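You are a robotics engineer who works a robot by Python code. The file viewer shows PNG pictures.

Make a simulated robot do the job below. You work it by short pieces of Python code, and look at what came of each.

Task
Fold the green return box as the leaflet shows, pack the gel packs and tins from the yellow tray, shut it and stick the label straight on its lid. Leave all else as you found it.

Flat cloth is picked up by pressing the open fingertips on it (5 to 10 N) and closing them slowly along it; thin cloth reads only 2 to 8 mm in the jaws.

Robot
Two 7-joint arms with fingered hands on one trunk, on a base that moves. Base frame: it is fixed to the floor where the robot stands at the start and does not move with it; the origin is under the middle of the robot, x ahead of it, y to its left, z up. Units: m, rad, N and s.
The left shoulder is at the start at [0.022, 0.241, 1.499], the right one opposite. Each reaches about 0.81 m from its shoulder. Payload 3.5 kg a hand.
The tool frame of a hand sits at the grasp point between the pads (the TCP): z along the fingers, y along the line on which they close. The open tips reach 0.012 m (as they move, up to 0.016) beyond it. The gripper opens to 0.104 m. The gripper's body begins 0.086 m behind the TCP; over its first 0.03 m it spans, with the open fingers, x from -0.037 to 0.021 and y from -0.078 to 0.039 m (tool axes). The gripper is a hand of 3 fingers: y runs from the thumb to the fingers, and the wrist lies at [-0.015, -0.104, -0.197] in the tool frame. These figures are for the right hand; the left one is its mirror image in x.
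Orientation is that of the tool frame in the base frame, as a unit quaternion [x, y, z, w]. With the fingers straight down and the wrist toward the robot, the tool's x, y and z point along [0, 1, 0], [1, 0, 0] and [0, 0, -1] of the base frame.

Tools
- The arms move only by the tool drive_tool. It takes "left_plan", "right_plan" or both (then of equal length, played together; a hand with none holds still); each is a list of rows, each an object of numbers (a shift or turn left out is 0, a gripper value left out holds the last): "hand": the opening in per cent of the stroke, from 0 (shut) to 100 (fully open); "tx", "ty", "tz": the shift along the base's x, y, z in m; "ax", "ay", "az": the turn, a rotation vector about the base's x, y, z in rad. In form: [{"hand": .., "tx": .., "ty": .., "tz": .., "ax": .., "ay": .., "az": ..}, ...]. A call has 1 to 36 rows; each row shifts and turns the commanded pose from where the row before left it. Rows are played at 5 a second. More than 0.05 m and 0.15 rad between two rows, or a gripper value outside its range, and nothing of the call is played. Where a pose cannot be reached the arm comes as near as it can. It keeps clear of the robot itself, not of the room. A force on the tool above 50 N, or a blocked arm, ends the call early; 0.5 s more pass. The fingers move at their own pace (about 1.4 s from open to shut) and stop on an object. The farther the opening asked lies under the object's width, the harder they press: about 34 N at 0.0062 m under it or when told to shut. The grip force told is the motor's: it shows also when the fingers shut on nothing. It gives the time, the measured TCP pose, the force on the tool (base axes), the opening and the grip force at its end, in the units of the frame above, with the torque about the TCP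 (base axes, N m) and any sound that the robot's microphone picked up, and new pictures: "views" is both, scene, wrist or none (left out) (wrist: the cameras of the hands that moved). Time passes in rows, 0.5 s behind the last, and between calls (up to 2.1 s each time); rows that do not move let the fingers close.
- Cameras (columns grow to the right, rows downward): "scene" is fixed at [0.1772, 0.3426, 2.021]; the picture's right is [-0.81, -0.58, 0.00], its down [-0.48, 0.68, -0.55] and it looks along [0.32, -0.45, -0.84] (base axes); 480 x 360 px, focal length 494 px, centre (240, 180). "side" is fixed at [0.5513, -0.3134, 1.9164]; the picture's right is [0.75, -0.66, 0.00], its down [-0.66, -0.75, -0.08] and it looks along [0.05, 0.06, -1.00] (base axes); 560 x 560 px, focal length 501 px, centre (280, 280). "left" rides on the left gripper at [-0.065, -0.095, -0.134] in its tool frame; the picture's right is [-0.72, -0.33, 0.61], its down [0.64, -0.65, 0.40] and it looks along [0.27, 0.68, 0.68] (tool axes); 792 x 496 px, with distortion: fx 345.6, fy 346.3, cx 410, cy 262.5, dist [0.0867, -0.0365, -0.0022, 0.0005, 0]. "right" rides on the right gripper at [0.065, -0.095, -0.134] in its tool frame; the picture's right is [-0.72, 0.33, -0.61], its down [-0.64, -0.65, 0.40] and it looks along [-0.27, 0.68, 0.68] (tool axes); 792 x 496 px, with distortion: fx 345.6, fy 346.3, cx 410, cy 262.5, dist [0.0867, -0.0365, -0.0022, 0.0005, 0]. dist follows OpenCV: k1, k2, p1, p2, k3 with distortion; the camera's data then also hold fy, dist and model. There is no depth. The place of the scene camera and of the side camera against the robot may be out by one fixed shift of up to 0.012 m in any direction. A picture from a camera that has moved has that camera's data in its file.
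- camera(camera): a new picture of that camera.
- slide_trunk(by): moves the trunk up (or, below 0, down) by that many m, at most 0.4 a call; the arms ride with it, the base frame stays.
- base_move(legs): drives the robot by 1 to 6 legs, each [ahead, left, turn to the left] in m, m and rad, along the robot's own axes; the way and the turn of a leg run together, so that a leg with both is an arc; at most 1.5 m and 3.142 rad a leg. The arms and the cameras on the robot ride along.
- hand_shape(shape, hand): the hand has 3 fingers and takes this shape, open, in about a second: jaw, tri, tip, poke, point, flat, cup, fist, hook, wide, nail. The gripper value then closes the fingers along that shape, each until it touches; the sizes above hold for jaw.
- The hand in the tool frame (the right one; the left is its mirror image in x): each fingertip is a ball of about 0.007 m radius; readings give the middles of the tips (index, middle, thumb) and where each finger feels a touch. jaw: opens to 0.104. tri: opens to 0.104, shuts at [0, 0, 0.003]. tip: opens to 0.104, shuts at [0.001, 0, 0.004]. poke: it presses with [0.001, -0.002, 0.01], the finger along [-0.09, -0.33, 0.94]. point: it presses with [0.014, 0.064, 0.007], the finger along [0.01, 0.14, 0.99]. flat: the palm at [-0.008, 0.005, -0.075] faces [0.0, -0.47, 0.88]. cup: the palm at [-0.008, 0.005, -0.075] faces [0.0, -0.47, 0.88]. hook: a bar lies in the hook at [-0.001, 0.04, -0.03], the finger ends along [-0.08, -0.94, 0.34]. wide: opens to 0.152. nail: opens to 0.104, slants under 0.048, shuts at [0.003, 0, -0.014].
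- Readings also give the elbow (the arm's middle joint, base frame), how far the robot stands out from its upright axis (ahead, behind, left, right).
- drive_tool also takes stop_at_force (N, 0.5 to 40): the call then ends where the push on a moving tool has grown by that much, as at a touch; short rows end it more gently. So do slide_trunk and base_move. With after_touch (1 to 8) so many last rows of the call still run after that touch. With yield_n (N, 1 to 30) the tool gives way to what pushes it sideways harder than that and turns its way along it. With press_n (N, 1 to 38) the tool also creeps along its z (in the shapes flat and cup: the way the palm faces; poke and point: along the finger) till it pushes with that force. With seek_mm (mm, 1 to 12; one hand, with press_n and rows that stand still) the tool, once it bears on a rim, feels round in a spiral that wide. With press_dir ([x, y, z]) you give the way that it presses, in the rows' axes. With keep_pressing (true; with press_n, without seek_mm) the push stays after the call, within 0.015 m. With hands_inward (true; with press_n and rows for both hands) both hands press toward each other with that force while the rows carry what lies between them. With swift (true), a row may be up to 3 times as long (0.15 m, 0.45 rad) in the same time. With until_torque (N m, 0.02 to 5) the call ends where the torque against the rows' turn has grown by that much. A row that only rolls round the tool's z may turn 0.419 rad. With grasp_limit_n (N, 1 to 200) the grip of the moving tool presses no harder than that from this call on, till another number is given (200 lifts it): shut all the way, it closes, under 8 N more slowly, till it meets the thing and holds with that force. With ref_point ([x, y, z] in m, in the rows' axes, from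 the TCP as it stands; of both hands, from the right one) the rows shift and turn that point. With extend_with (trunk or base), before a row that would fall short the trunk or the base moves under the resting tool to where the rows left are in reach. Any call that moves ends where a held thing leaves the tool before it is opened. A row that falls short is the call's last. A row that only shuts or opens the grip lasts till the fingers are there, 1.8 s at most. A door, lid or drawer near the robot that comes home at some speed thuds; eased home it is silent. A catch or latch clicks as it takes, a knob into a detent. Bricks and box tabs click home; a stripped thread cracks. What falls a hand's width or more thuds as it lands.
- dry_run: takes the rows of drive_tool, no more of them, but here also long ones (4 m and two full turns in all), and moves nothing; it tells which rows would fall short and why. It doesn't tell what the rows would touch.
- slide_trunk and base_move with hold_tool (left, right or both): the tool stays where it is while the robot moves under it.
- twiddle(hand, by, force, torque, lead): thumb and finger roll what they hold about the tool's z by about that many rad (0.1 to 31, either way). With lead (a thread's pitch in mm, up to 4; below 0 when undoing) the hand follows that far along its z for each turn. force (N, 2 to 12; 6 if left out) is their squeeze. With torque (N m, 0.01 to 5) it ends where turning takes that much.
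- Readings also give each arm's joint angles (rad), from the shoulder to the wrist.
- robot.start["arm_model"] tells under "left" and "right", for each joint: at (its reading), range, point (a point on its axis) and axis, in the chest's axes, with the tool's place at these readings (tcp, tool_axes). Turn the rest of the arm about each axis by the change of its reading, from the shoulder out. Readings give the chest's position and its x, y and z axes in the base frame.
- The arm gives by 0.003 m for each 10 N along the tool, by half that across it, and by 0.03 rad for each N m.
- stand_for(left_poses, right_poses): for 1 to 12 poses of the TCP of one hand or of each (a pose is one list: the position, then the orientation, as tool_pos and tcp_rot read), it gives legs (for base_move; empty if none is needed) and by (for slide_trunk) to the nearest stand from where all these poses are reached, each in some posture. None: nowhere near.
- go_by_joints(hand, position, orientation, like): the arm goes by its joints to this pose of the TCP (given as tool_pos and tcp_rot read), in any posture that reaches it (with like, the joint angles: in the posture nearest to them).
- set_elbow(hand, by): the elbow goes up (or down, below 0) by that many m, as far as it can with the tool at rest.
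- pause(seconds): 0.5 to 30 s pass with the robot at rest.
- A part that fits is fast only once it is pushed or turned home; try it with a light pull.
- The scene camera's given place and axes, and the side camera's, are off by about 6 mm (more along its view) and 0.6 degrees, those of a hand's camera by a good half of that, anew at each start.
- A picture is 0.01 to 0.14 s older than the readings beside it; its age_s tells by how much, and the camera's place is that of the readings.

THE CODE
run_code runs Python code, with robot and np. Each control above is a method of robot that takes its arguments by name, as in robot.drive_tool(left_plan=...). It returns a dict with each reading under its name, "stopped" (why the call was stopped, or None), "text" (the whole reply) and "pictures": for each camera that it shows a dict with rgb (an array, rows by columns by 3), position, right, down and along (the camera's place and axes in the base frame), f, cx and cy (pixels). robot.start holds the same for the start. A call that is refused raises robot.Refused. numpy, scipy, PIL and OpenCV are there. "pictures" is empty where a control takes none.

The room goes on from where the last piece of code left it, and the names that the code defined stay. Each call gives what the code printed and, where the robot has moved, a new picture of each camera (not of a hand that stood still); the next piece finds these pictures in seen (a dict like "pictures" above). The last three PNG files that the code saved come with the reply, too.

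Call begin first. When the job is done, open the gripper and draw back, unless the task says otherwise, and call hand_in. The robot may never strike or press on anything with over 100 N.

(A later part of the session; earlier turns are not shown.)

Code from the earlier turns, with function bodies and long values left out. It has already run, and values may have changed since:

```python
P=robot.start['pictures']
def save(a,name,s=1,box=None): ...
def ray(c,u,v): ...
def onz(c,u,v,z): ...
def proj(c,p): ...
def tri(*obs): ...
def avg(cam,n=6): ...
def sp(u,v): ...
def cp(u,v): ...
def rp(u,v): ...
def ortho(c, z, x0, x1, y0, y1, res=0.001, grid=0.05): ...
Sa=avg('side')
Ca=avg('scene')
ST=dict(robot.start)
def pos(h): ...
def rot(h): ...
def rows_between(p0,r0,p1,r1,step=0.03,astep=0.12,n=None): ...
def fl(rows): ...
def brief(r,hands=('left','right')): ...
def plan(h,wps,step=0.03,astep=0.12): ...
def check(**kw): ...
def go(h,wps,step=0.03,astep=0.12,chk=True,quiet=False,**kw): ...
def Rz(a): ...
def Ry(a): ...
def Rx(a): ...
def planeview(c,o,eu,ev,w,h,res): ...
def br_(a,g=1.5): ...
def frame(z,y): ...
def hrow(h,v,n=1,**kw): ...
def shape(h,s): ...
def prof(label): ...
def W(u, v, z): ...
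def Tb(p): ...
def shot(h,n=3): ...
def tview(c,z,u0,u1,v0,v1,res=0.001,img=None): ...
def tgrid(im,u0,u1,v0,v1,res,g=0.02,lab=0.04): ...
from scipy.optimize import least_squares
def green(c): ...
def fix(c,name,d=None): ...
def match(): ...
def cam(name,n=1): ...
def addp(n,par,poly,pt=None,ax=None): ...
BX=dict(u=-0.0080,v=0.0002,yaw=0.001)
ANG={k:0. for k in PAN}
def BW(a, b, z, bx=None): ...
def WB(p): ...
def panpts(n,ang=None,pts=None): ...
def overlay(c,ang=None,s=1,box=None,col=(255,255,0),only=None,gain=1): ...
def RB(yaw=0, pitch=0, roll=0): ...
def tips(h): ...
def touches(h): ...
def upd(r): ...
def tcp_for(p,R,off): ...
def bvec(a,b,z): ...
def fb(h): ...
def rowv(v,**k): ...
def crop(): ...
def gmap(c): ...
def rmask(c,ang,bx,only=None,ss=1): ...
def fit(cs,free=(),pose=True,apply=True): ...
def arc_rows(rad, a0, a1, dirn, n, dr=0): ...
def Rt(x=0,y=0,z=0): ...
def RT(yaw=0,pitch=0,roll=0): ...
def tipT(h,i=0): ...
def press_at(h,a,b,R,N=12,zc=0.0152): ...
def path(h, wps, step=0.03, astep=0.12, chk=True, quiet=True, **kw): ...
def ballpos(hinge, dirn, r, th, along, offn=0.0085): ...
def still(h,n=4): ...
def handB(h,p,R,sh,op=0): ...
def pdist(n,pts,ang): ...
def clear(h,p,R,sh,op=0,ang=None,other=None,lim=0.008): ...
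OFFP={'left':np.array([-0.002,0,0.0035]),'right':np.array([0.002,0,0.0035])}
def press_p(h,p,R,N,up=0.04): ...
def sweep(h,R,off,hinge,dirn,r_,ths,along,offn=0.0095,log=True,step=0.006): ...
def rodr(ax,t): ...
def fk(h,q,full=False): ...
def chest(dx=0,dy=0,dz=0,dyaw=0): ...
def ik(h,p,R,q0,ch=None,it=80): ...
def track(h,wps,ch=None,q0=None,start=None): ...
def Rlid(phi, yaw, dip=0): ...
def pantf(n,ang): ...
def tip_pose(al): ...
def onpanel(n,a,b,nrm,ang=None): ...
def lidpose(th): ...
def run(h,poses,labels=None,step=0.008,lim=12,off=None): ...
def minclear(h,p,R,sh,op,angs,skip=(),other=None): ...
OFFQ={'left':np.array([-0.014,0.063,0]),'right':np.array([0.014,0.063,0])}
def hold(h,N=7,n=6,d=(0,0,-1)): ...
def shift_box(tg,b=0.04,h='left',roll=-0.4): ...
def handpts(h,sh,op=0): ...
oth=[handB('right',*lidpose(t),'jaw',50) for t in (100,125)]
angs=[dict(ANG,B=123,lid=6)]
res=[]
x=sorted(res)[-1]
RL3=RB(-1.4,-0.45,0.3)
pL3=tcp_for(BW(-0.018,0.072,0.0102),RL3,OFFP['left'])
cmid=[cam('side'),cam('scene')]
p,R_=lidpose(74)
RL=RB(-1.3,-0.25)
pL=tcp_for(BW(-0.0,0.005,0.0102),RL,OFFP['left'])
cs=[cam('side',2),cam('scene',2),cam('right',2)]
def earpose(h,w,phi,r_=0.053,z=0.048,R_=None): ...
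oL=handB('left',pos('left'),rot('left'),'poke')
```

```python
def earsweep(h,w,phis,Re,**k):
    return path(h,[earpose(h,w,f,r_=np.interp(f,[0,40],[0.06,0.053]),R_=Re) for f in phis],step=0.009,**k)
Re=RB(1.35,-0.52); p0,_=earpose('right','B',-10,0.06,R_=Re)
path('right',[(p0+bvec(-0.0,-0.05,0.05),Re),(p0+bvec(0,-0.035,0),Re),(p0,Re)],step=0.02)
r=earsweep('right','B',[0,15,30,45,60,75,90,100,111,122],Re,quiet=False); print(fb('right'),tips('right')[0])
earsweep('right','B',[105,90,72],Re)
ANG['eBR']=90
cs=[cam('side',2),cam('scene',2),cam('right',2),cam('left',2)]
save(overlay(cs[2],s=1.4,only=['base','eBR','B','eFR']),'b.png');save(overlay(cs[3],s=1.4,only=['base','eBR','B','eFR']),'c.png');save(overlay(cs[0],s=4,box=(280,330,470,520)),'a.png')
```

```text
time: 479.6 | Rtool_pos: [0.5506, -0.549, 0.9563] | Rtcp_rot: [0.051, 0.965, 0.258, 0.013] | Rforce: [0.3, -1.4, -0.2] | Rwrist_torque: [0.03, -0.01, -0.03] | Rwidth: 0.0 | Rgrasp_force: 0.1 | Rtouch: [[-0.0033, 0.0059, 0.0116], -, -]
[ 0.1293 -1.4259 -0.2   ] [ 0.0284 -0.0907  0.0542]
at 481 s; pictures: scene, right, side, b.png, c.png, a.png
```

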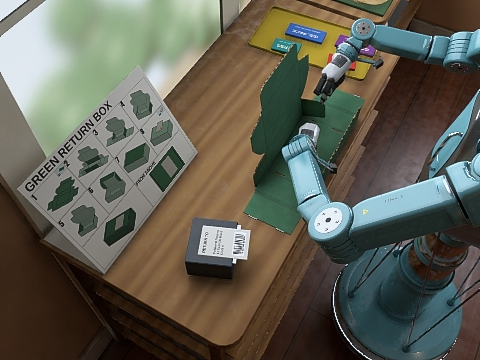

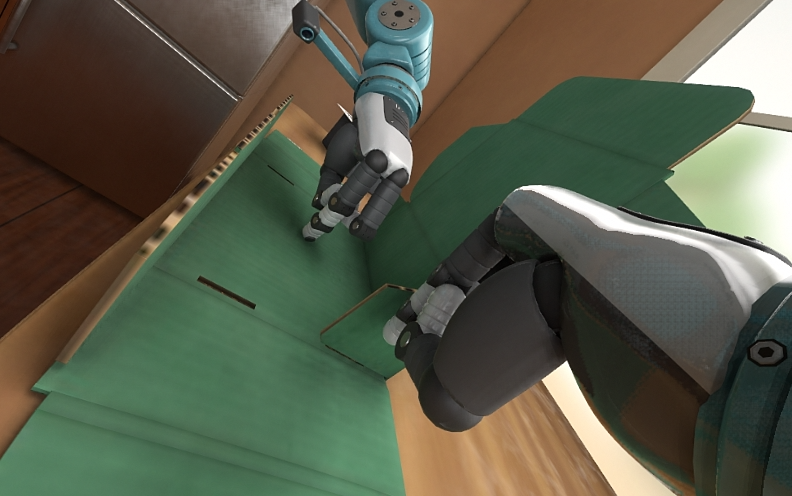

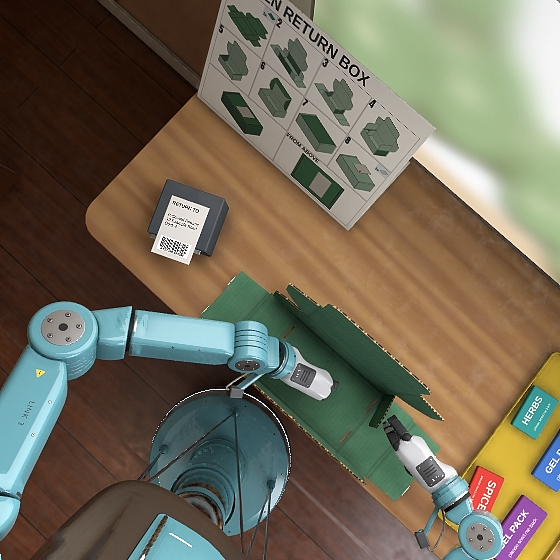

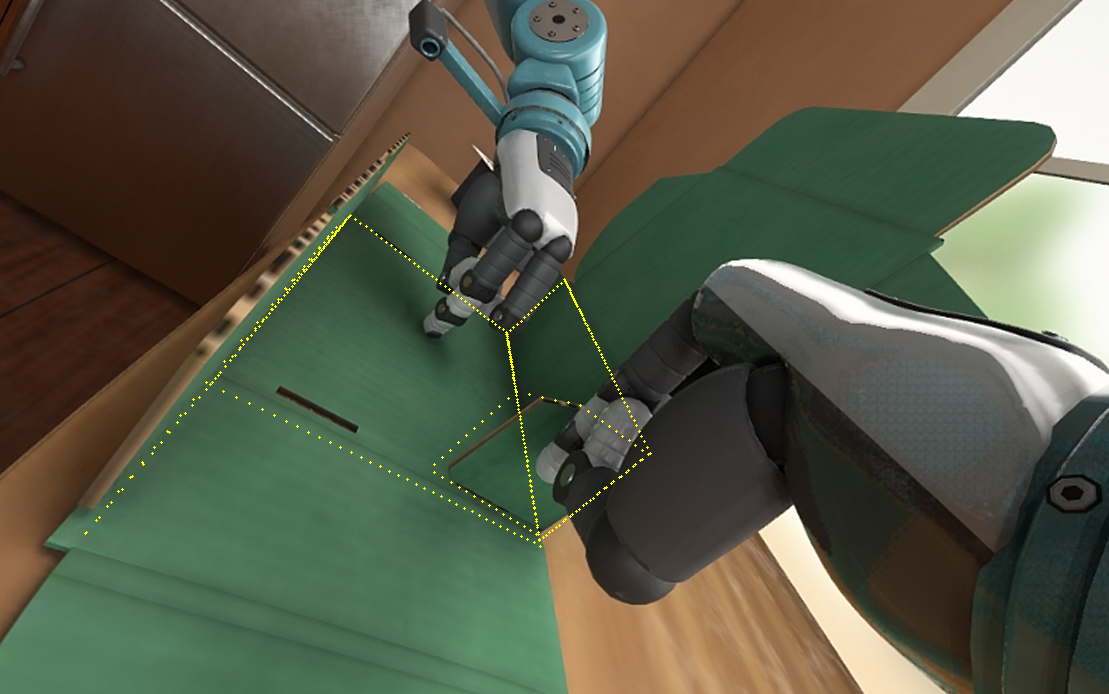

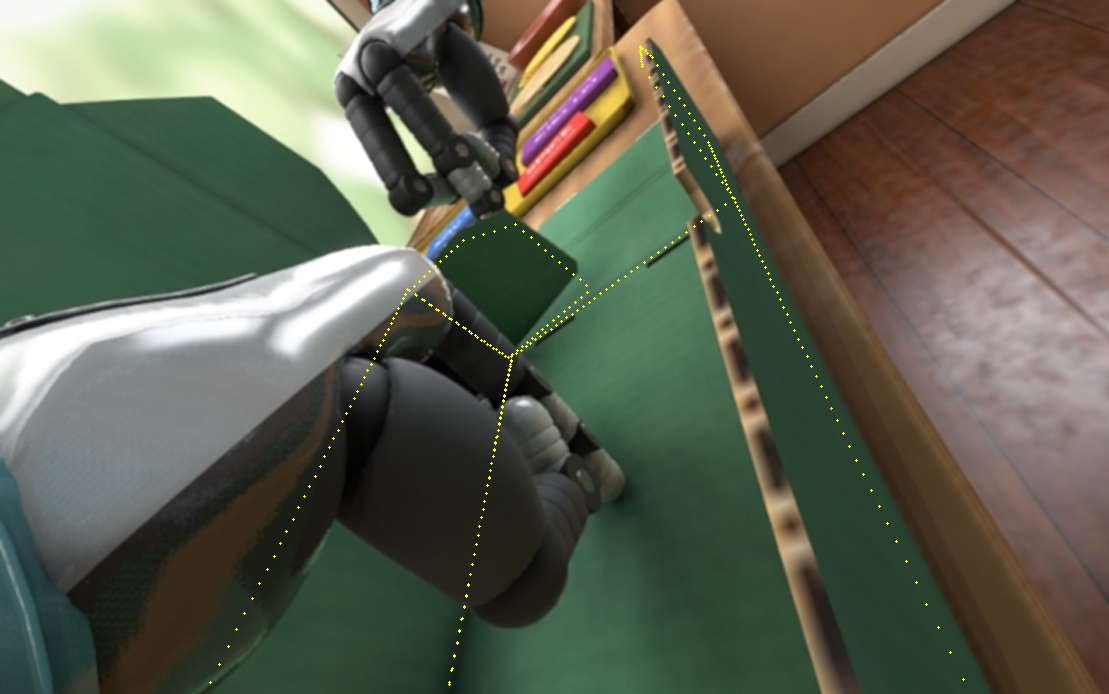

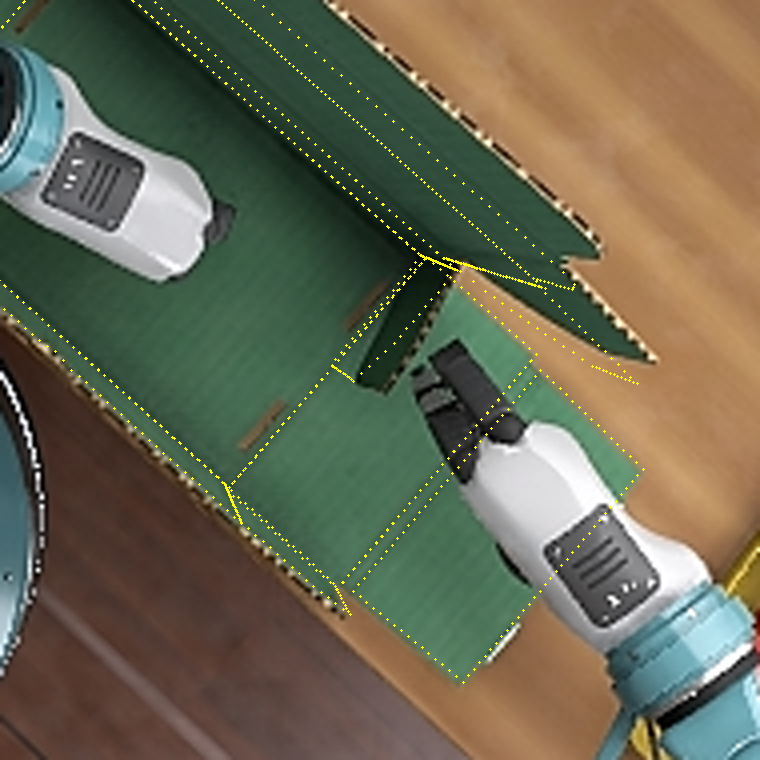

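```python
ANG.update(B=82,eBR=80)
fit(cs[:2],free=['F','B','lid'])
def fitpts(obs,free,pose=False,apply=True):
    # obs: (camera, panel, (a,b) flat coords, (px,py))
    def un(x):
        bx=dict(BX);ang=dict(ANG);i=0
        if pose: bx['u']+=x[0]*.001;bx['v']+=x[1]*.001;bx['yaw']+=x[2]*.01;i=3
        for k in free: ang[k]+=x[i];i+=1
        return bx,ang
    def f(x):
        bx,ang=un(x); return np.concatenate([proj(c,BW(*panpts(n,ang,[ab])[0],bx))-np.array(px) for c,n,ab,px in obs])
    s=least_squares(f,np.zeros(3*pose+len(free))); bx,ang=un(s.x)
    if apply: BX.update(bx);ANG.update(ang)
    print({k:round(float(v),4) for k,v in bx.items()},{k:round(float(ang[k]),1) for k in free},s.fun.round(1))
fitpts([(cs[2],'eBR',(.1275,-.183),(541/1.4,398/1.4)),(cs[2],'eBR',(.08,-.183),(449/1.4,468/1.4)),(cs[3],'eBR',(.1275,-.183),(506/1.4,209/1.4)),(cs[3],'eBR',(.08,-.183),(576/1.4,262/1.4))],['eBR'])
r=earsweep('right','B',[85,100,112,123,134],Re,quiet=False); print(fb('right'),tips('right')[0])
earsweep('right','B',[115,95,72],Re)
ANG['eBR']=91
c1=cam('right',2); save(overlay(c1,s=1.4,only=['base','eBR','B','eFR']),'b.png')
Re=RB(1.35,-0.45); p0,_=earpose('right','F',-14,0.06,R_=Re)
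path('right',[(pos('right')+bvec(0,-0.05,0.05),None),(p0+bvec(0,-0.04,0.06),Re),(p0+bvec(0,-0.0,0.0),Re)],step=0.02)
r=earsweep('right','F',[0,15,30,45,60,75,90,100,111,122,131],Re,quiet=False); print(fb('right'),tips('right')[0])
earsweep('right','F',[112,92,70],Re)
ANG['eFR']=90
path('right',[(pos('right')+bvec(0.02,-0.06,0.06),None)],step=0.02)
cs=[cam('side',2),cam('scene',2),cam('right',2),cam('left',2)]
save(overlay(cs[2],s=1.4,only=['base','eBR','B','eFR']),'c.png');save(overlay(cs[0],s=4,box=(280,330,470,520)),'a.png')
```

```text
{'u': -0.1081, 'v': 0.0295, 'yaw': 0.0164} {'F': 91.2, 'B': 82.2, 'lid': -0.4} -26539 -26539
{'u': -0.1081, 'v': 0.0295, 'yaw': 0.0164} {'eBR': 81.8} [-4.7  2.8 -4.8  3.3 -1.1  3.1  2.   5.7]
time: 483.9 | Rtool_pos: [0.5578, -0.5366, 0.9599] | Rtcp_rot: [0.047, 0.966, 0.253, 0.012] | Rforce: [0.0, -1.0, 1.1] | Rwrist_torque: [0.0, -0.01, -0.01] | Rwidth: 0.0 | Rgrasp_force: 0.1 | Rtouch: [[-0.0022, 0.003, 0.0095], -, -]
[-0.1211 -0.9926  1.1   ] [ 0.0369 -0.0832  0.0572]
time: 494.2 | Rtool_pos: [0.4952, -0.5467, 0.9528] | Rtcp_rot: [0.047, 0.974, 0.223, 0.009] | Rforce: [0.5, -0.8, 0.6] | Rwrist_torque: [0.02, 0.02, 0.0] | Rwidth: 0.0 | Rgrasp_force: 0.0 | Rtouch: [[0.0075, 0.0109, -0.0132], -, -]
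[ 0.3994 -0.8547  0.6   ] [-0.0266 -0.0851  0.0499]
at 498 s; pictures: scene, right, side, b.png, c.png, a.png
```

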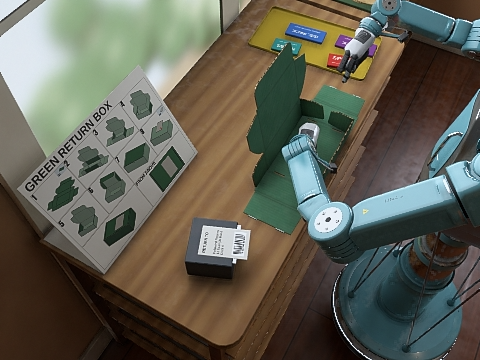

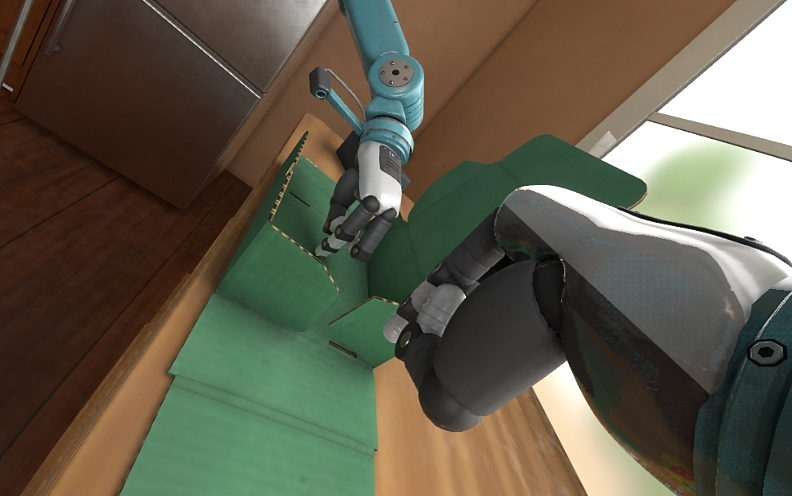

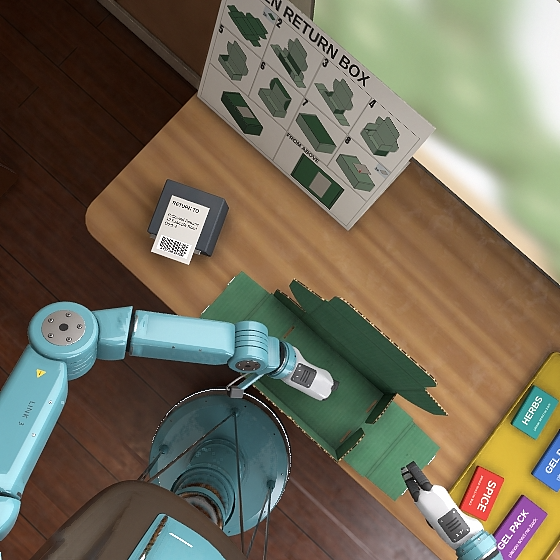

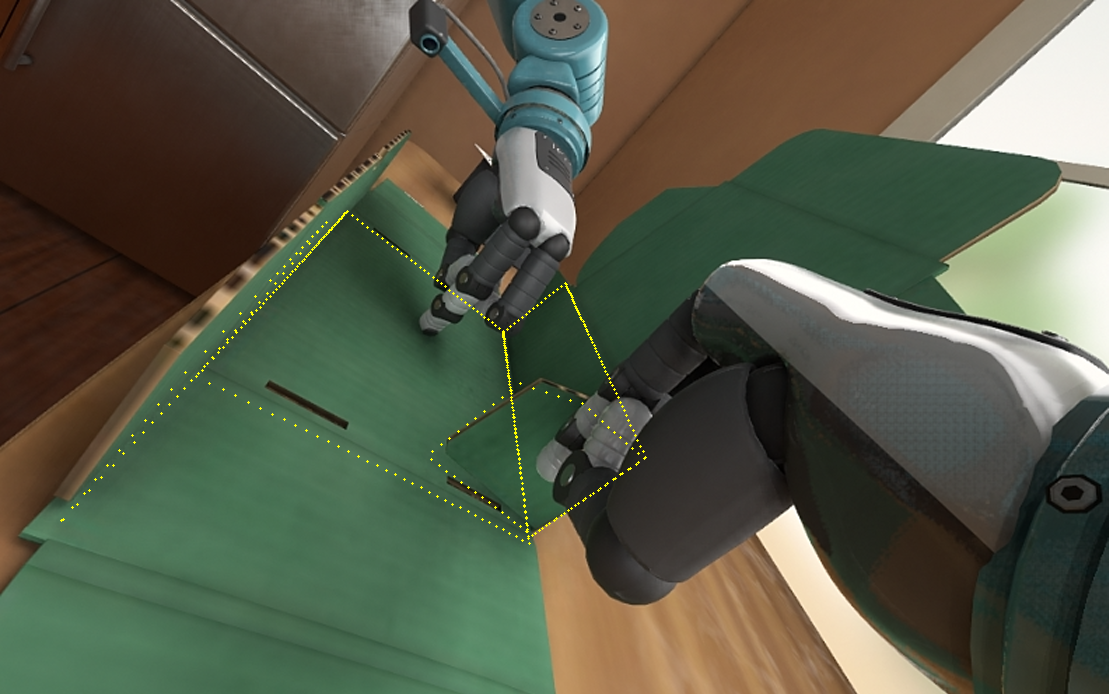

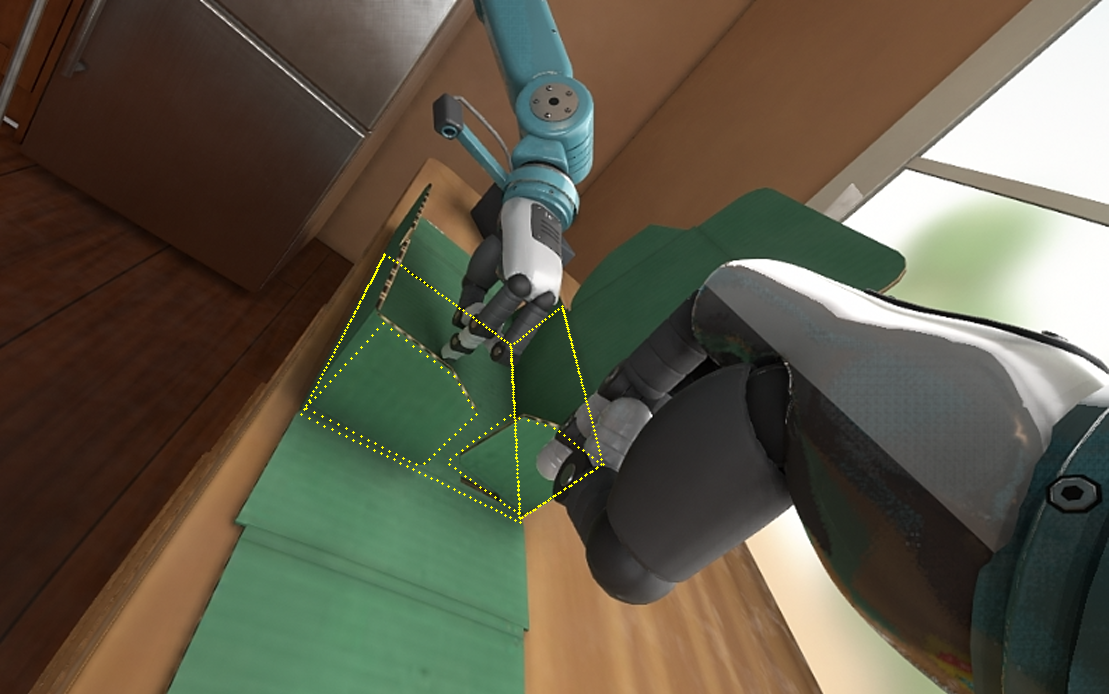

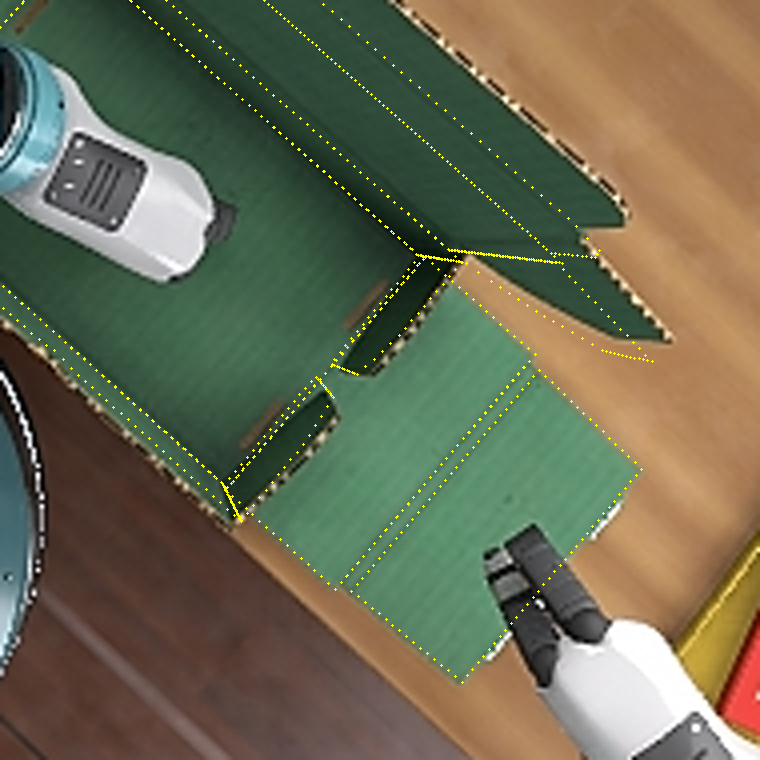

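```python
fit(cs[:2],free=['B','lid']); ANG['F']=88
path('left',[(pos('left')+[0,0,0.05],None),(BW(-0.01,0.06,0.13),None),(BW(0.0,0.26,0.15),RB(-1.35,-0.5))],step=0.025)
def hold_at(h,a,b,R_,N=16,up=0.11,d=(0,0,-1)):
    p=tcp_for(BW(a,b,0.0102),R_,OFFP[h])
    c=clear(h,p,R_,'poke',lim=0.005); print(c)
    path(h,[(p+[0,0,up],R_),(p+[0,0,0.03],R_),(p+[0,0,0.008],R_)],step=0.025)
    path(h,[(p-[0,0,0.008],R_)],step=0.002,stop_at_force=2)
    hold(h,N,d=d)
hold_at('right',-0.005,-0.005,RB(1.3,-0.15))
fit([cam('side',2),cam('scene',2)],free=['B'])
Re=RB(-1.35,-0.52); p0,_=earpose('left','B',-10,0.06,R_=Re)
oR=handB('right',pos('right'),rot('right'),'poke')
for phi in (-10,15,30,130): print(clear('left',*earpose('left','B',phi,np.interp(phi,[0,40],[0.06,0.053]),R_=Re),'poke',0,dict(ANG,eBL=max(phi,0)),oR))
print(Tb(p0+Re.apply([0.015,-0.104,-0.197])),Tb(p0+Re.apply([-0.065,-0.095,-0.134])))
```

```text
{'u': -0.1062, 'v': 0.0316, 'yaw': 0.0157} {'B': 79.1, 'lid': 0.1} -29505 -29505
['idx2-base 0.2', 'idx2-table 3.2']
time: 506.8 | Rtool_pos: [0.5082, -0.462, 0.9134] | Rtcp_rot: [0.075, 0.994, 0.075, 0.006] | Rforce: [0.9, 0.5, -0.4] | Rwrist_torque: [0.01, 0.02, -0.01] | Rwidth: 0.0 | Rgrasp_force: 0.2 | stopped in row 7 (right hand): the force on the tool changed by as much as was asked; the commanded pose now lies on the row's line, as far along as the tool got
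hold right [-0.8 -1.1 13.7] [-0.0064 -0.0064  0.011 ] [0.0029, -0.0025, 0.0015]
{'u': -0.1076, 'v': 0.0295, 'yaw': 0.0141} {'B': 78.6} -30206 -30206
['idx1-eBL 4.9']
['idx2-eBL -4.0', 'mid0-wL 6.8']
['idx2-eBL -3.5', 'mid0-wL 7.4']
['idx2-eBL 0.2']
[-0.0356  0.3906  1.0671] [-0.1043  0.3339  1.0169]
at 508 s; pictures: scene, right, left, side
```

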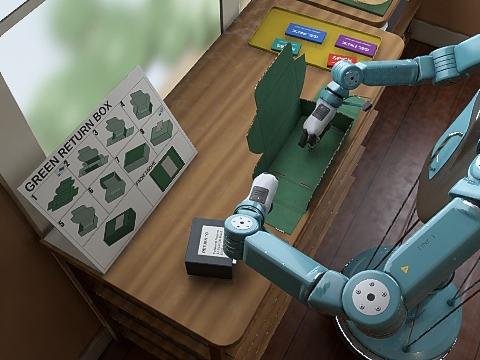

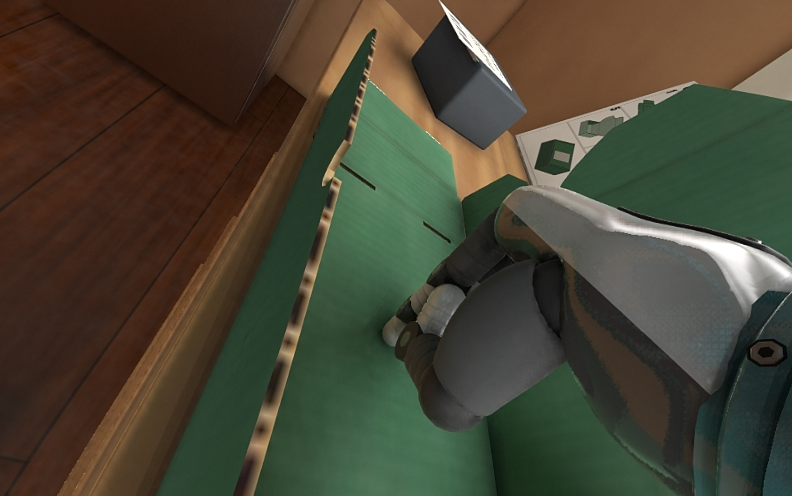

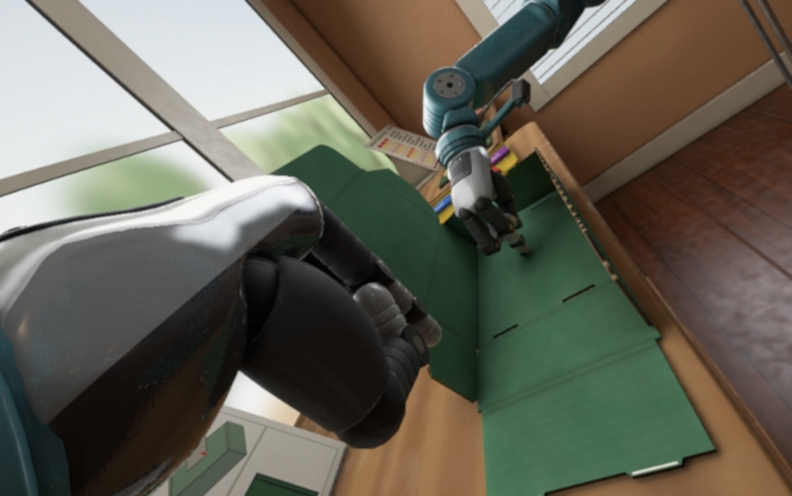

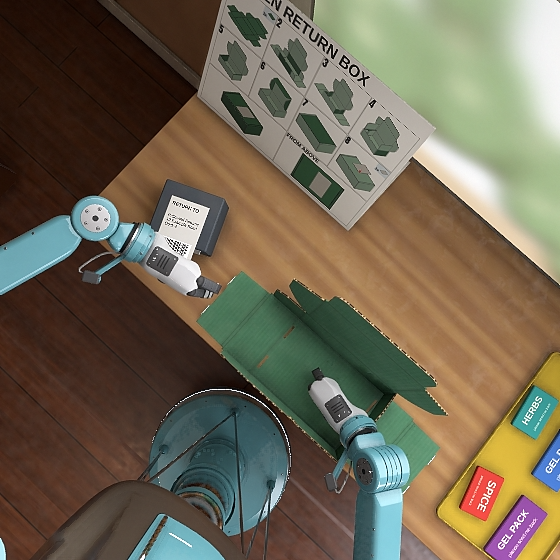

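```python
Sf=fix(Sa,'side');Cf=fix(Ca,'scene');Lf=fix(P['left'],'left')
save(Sa['rgb'],'a.png',8,(135,165,245,275));save(Ca['rgb'],'b.png',8,(170,200,270,295));save(P['left']['rgb'],'c.png',5,(325,80,500,245))
```

```text
at 508 s; pictures: a.png, b.png, c.png
```

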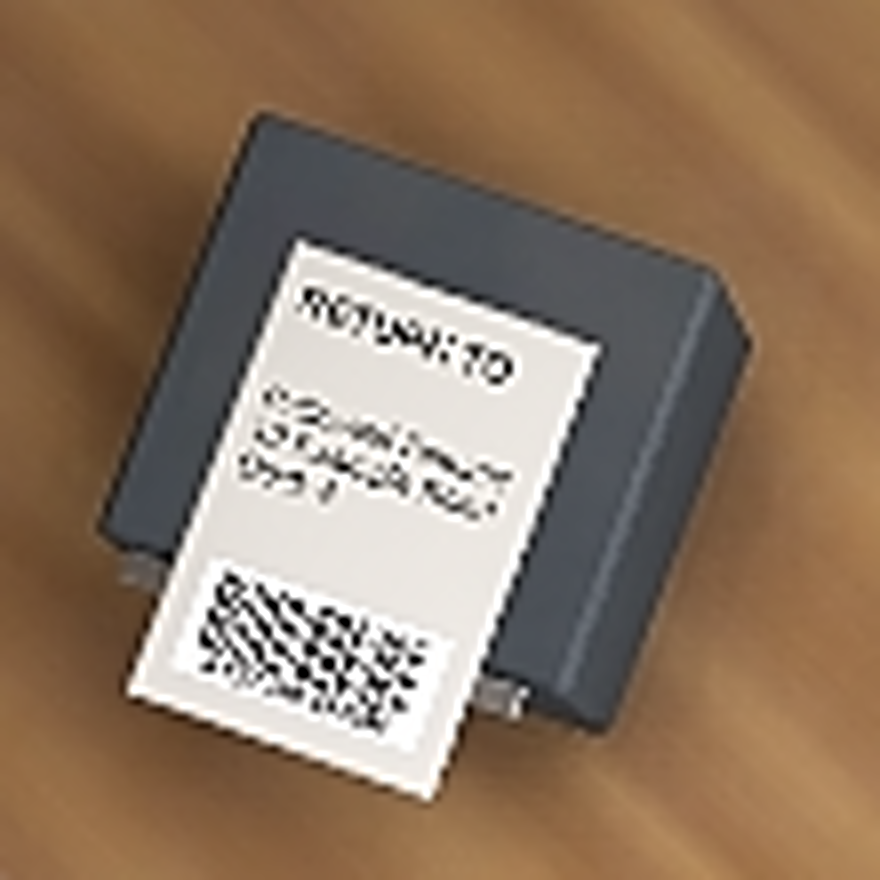

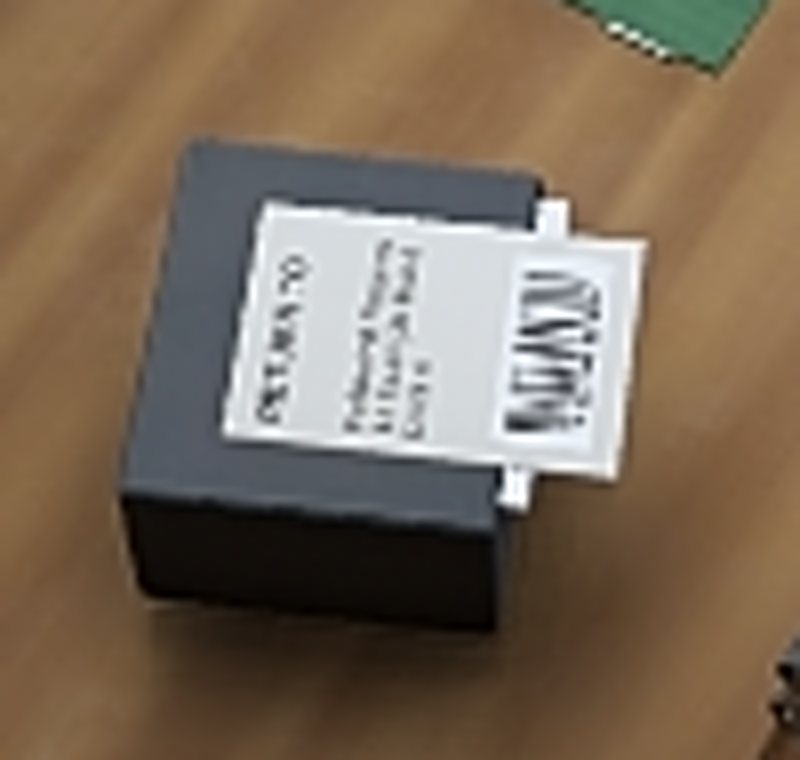

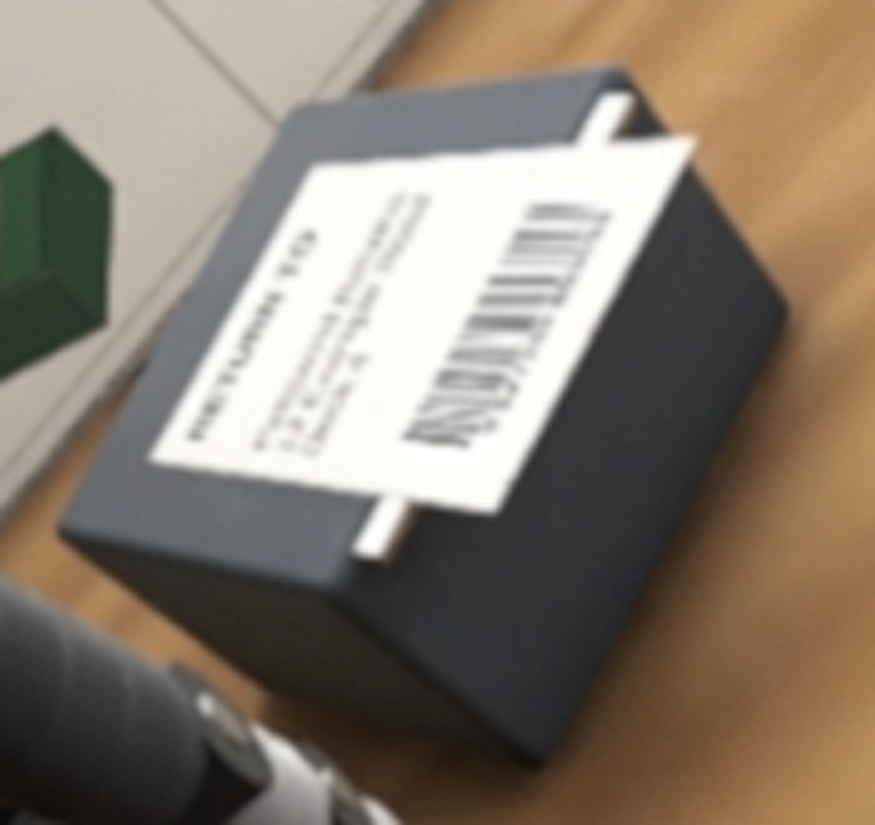

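```python
def z_(c,x0,y0,s,px): return (c,x0+(px[0]+.5)/s-.5,y0+(px[1]+.5)/s-.5)
LAB={}
for n,a,b,c in [('TL',(299,238),(222,435),(149,459)),('TR',(601,347),(266,201),(314,167)),('BL',(127,692),(614,479),(496,514)),('BR',(431,801),(649,241),(697,137)),('dispFR',(565,700),(541,178),(620,68)),('dispBR',(712,272),(192,140),(297,104))]:
    p,e=tri(z_(Sf,135,165,8,a),z_(Cf,170,200,8,b),z_(Lf,325,80,5,c)); LAB[n]=p; print(n,Tb(p),e)
```

```text
TL [-0.0277  0.4793  0.9765] [0.0004, 0.0006, 0.0004]
TR [0.0016 0.4086 0.9766] [0.0003, 0.0009, 0.0008]
BL [-0.1332  0.435   0.9752] [0.0005, 0.0008, 0.0005]
BR [-0.1043  0.3642  0.9766] [0.0004, 0.0011, 0.0009]
dispFR [-0.0651  0.3589  0.9733] [0.0007, 0.0001, 0.0007]
dispBR [0.0326 0.401  0.975 ] [0.0011, 0.0007, 0.0007]
at 508 s; pictures: none, as the robot has not moved
```

```python
path('left',[(p0+bvec(0.0,0.045,0.06),Re),(p0+bvec(0,0.025,0.005),Re),(p0,Re)],step=0.02)
r=earsweep('left','B',[0,15,30,45,60,75,90,100,111,122,131],Re,quiet=False); print(fb('left'),tips('left')[0])
earsweep('left','B',[112,92,70],Re)
ANG['eBL']=90
Re=RB(-1.35,-0.45); p0,_=earpose('left','F',-14,0.06,R_=Re)
path('left',[(pos('left')+bvec(0,0.03,0.05),None),(p0+bvec(0,0.02,0.06),Re),(p0+bvec(0,-0.0,0.0),Re)],step=0.02)
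r=earsweep('left','F',[0,15,30,45,60,75,90,100,111,122,131],Re,quiet=False); print(fb('left'),tips('left')[0])
earsweep('left','F',[112,92,70],Re)
ANG['eFL']=90
path('left',[(pos('left')+bvec(0.0,0.06,0.08),None)],step=0.02)
cs=[cam('side',2),cam('scene',2),cam('right',2),cam('left',2)]
fit(cs[:2],free=['B','lid'])
save(overlay(cs[2],s=1.4,only=['base','eBL','B','eFL','F']),'c.png');save(overlay(cs[0],s=4,box=(190,250,470,520)),'a.png');save(overlay(cs[3],s=1.4,only=['base','eBL','B','eFL','F']),'b.png')
```

```text
time: 516.4 | Ltool_pos: [0.5382, -0.3643, 0.9599] | Ltcp_rot: [0.952, 0.164, 0.044, 0.256] | Lforce: [0.2, -0.2, 0.2] | Lwrist_torque: [0.0, 0.0, 0.01] | Lwidth: 0.0 | Lgrasp_force: 0.0 | Ltouch: [[0.004, 0.0026, 0.0099], -, -]
[ 0.1748 -0.2224  0.2   ] [0.0376 0.0864 0.0572]
time: 526.6 | Ltool_pos: [0.47, -0.3732, 0.9545] | Ltcp_rot: [0.961, 0.162, 0.038, 0.221] | Lforce: [0.2, 1.6, -0.1] | Lwrist_torque: [0.02, -0.03, 0.0] | Lwidth: 0.0 | Lgrasp_force: 0.1 | Ltouch: [[-0.0098, 0.0089, -0.0103], -, -]
[ 0.3887  1.5649 -0.1   ] [-0.0316  0.085   0.0521]
{'u': -0.1072, 'v': 0.0293, 'yaw': 0.0036} {'B': 77.0, 'lid': 0.8} -28075 -28075
at 530 s; pictures: scene, left, side, c.png, a.png, b.png
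```

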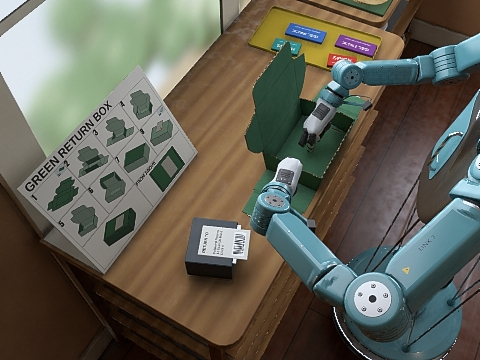

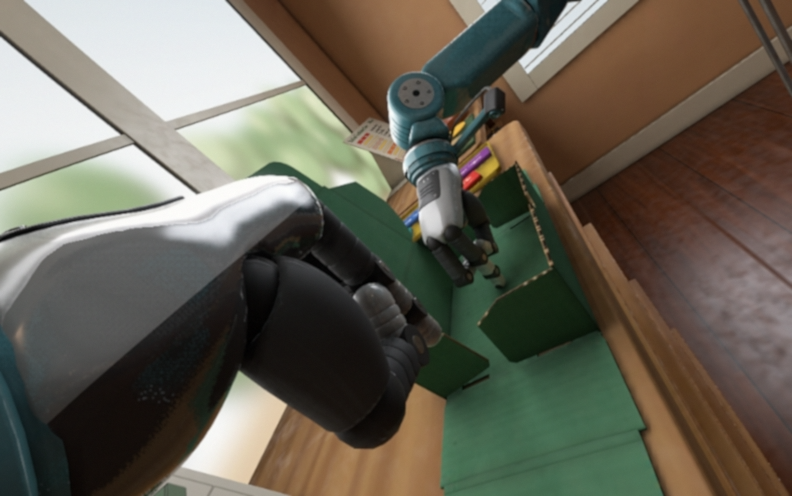

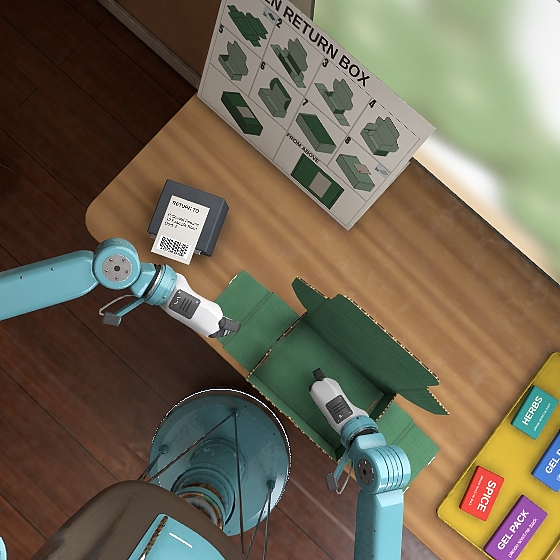

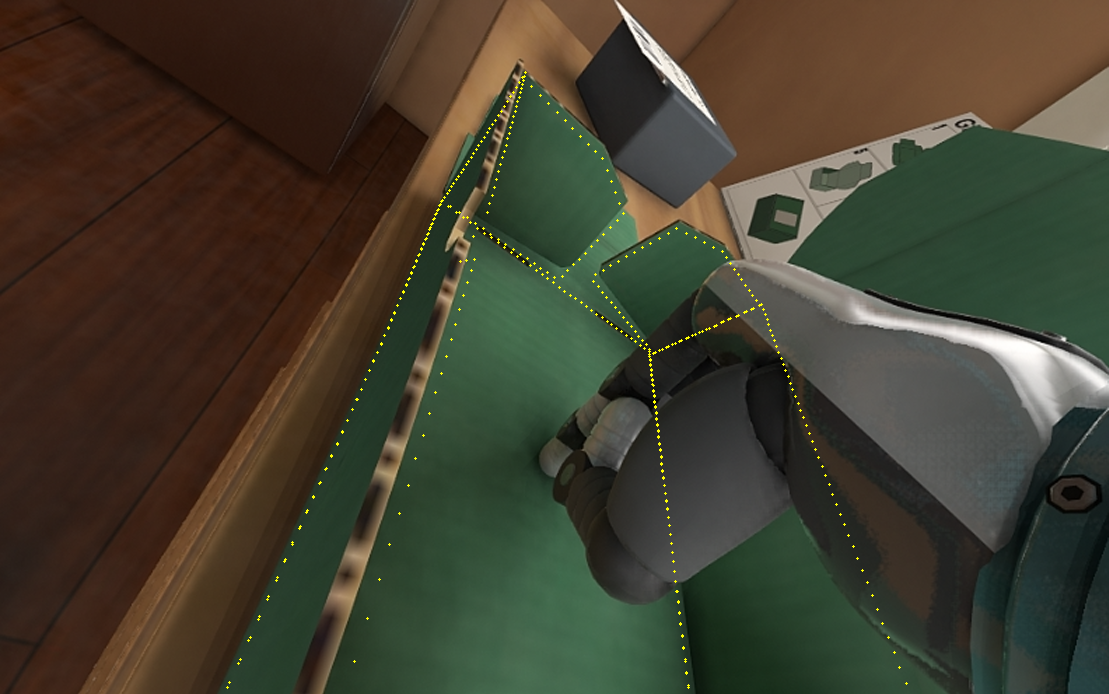

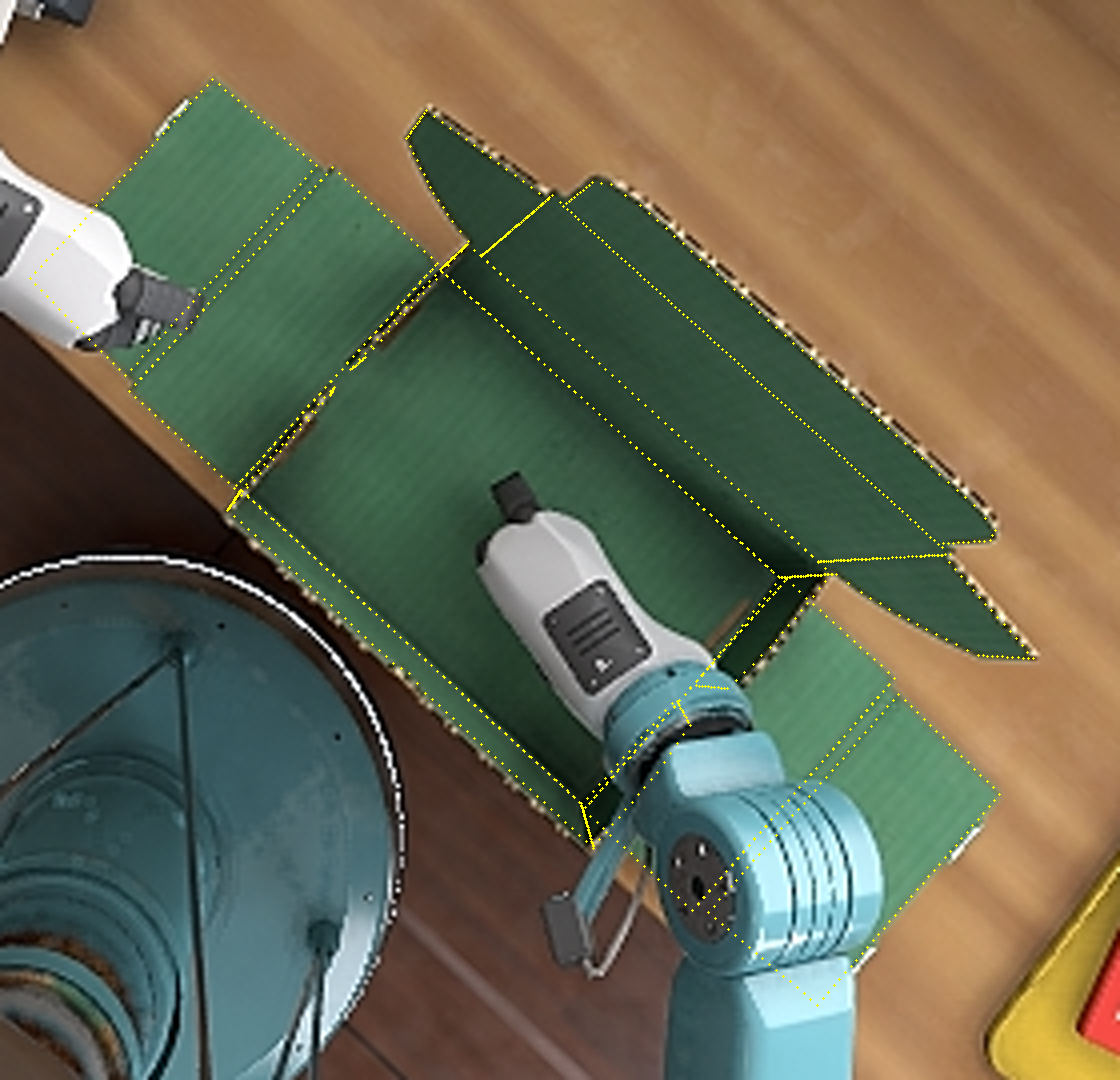

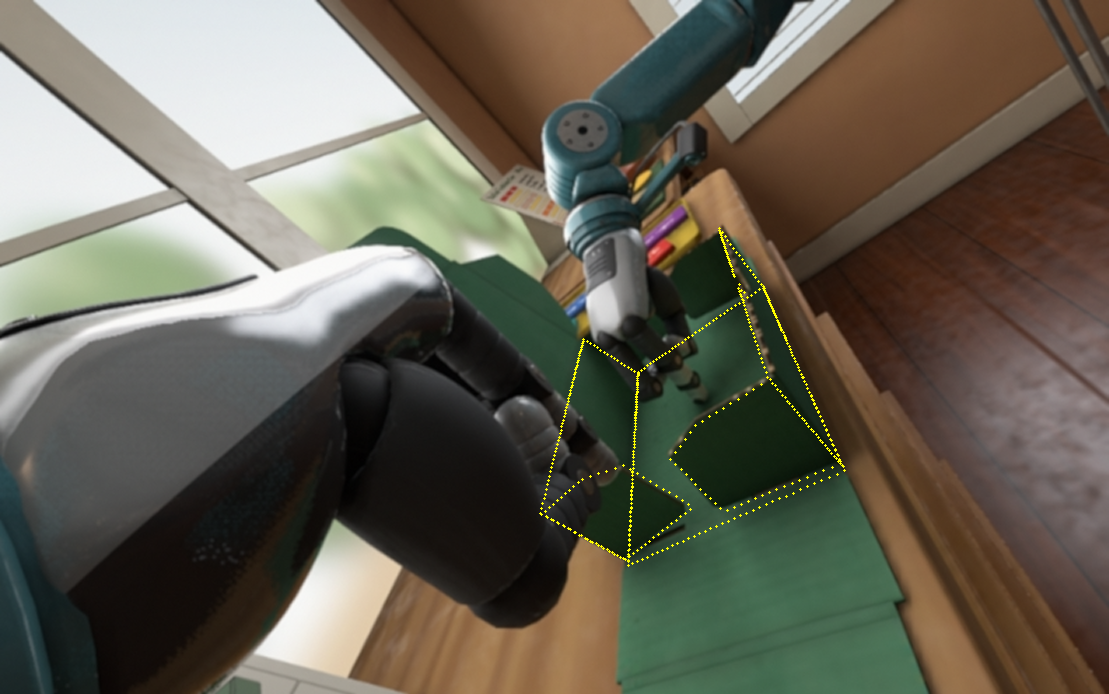

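```python
ANG['F']=85
path('right',[(pos('right')+[0,0,0.11],None),(BW(-0.03,-0.24,0.15),RB(1.2,-0.3))],step=0.025)
path('left',[(BW(-0.05,0.08,0.14),RB(-0.3,0,-0.2))],step=0.025)
shift_box(dict(u=-0.153,v=0.025,yaw=-0.01))
path('left',[(BW(0.0,0.07,0.13),RB(-0.9,-0.1))],step=0.025); shape('left','poke');hrow('left',0)
cs=[cam('side',2),cam('scene',2),cam('right',2)]
fit(cs[:2],free=['B','lid'])
shape('right','nail');hrow('right',47)
OFFN=np.array([0.0,-0.032,-0.0135])
def sidept(s,S,psi,r_,a=0,offn=0.009):
    # ball centre on the outer face of the inner wall; S outer wall angle, psi roll angle; r_ from the strip's middle
    S_=np.radians(S); o=0.1165+0.0735*np.cos(S_); z=0.0015+0.0735*np.sin(S_); t=S_+np.radians(psi)
    o+=0.003*np.cos(S_+np.radians(psi)/2)*(1+psi/180); z+=0.002*np.sin(S_+np.radians(psi)/2)*(1-psi/180)
    return np.array([a,s*(o+r_*np.cos(t)+offn*np.sin(t)),z+r_*np.sin(t)-offn*np.cos(t)])
def sideang(n,S,psi):
    return {'S'+n:S,'T'+n:min(psi*0.7,90) if psi<128 else 90,'I'+n:psi-(min(psi*0.7,90) if psi<128 else 90)}
RL=RB(-1.3,-0.1); pL=tcp_for(BW(0.005,0.055,0.0102),RL,OFFP['left']); oL=handB('left',pL,RL,'poke')
print(clear('left',pL,RL,'poke'))
def thumbpose(h,S,psi):
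    s=1 if h=='left' else -1
    R_=RB(-s*1.45,np.interp(S+psi,[20,90,160],[-0.6,-0.45,-0.25]))
    return tcp_for(BW(*sidept(s,S,psi,0.052,np.interp(S,[12,40],[-0.057,-0.02]))),R_,OFFN),R_
for S,psi in ((-3,0),(0,0),(15,0),(40,0),(65,0),(90,0),(90,30),(90,70)):
    print(S,psi,clear('right',*thumbpose('right',S,psi),'nail',47,dict(ANG,**sideang('R',max(S,0),psi)),oL))
save(overlay(cs[2],s=1.4),'c.png')
```

```text
{'u': -0.1659, 'v': 0.0095, 'yaw': -0.1983} {'B': 75.8, 'lid': 2.6} -33187 -33187
['idx2-base 0.2', 'thb0-eFL -4.4', 'idx2-table 3.2']
-3 0 ['thb1-IR -1.5']
0 0 ['thb1-IR -2.9']
15 0 ['thb2-IR 0.2']
40 0 ['thb2-IR 0.2']
65 0 ['thb2-IR 0.0']
90 0 ['thb2-IR -0.4']
90 30 ['thb2-IR -0.3']
90 70 ['thb2-IR -0.3', 'idx1-OTHER.idx0 22.0']
at 554 s; pictures: scene, right, left, side, c.png
```

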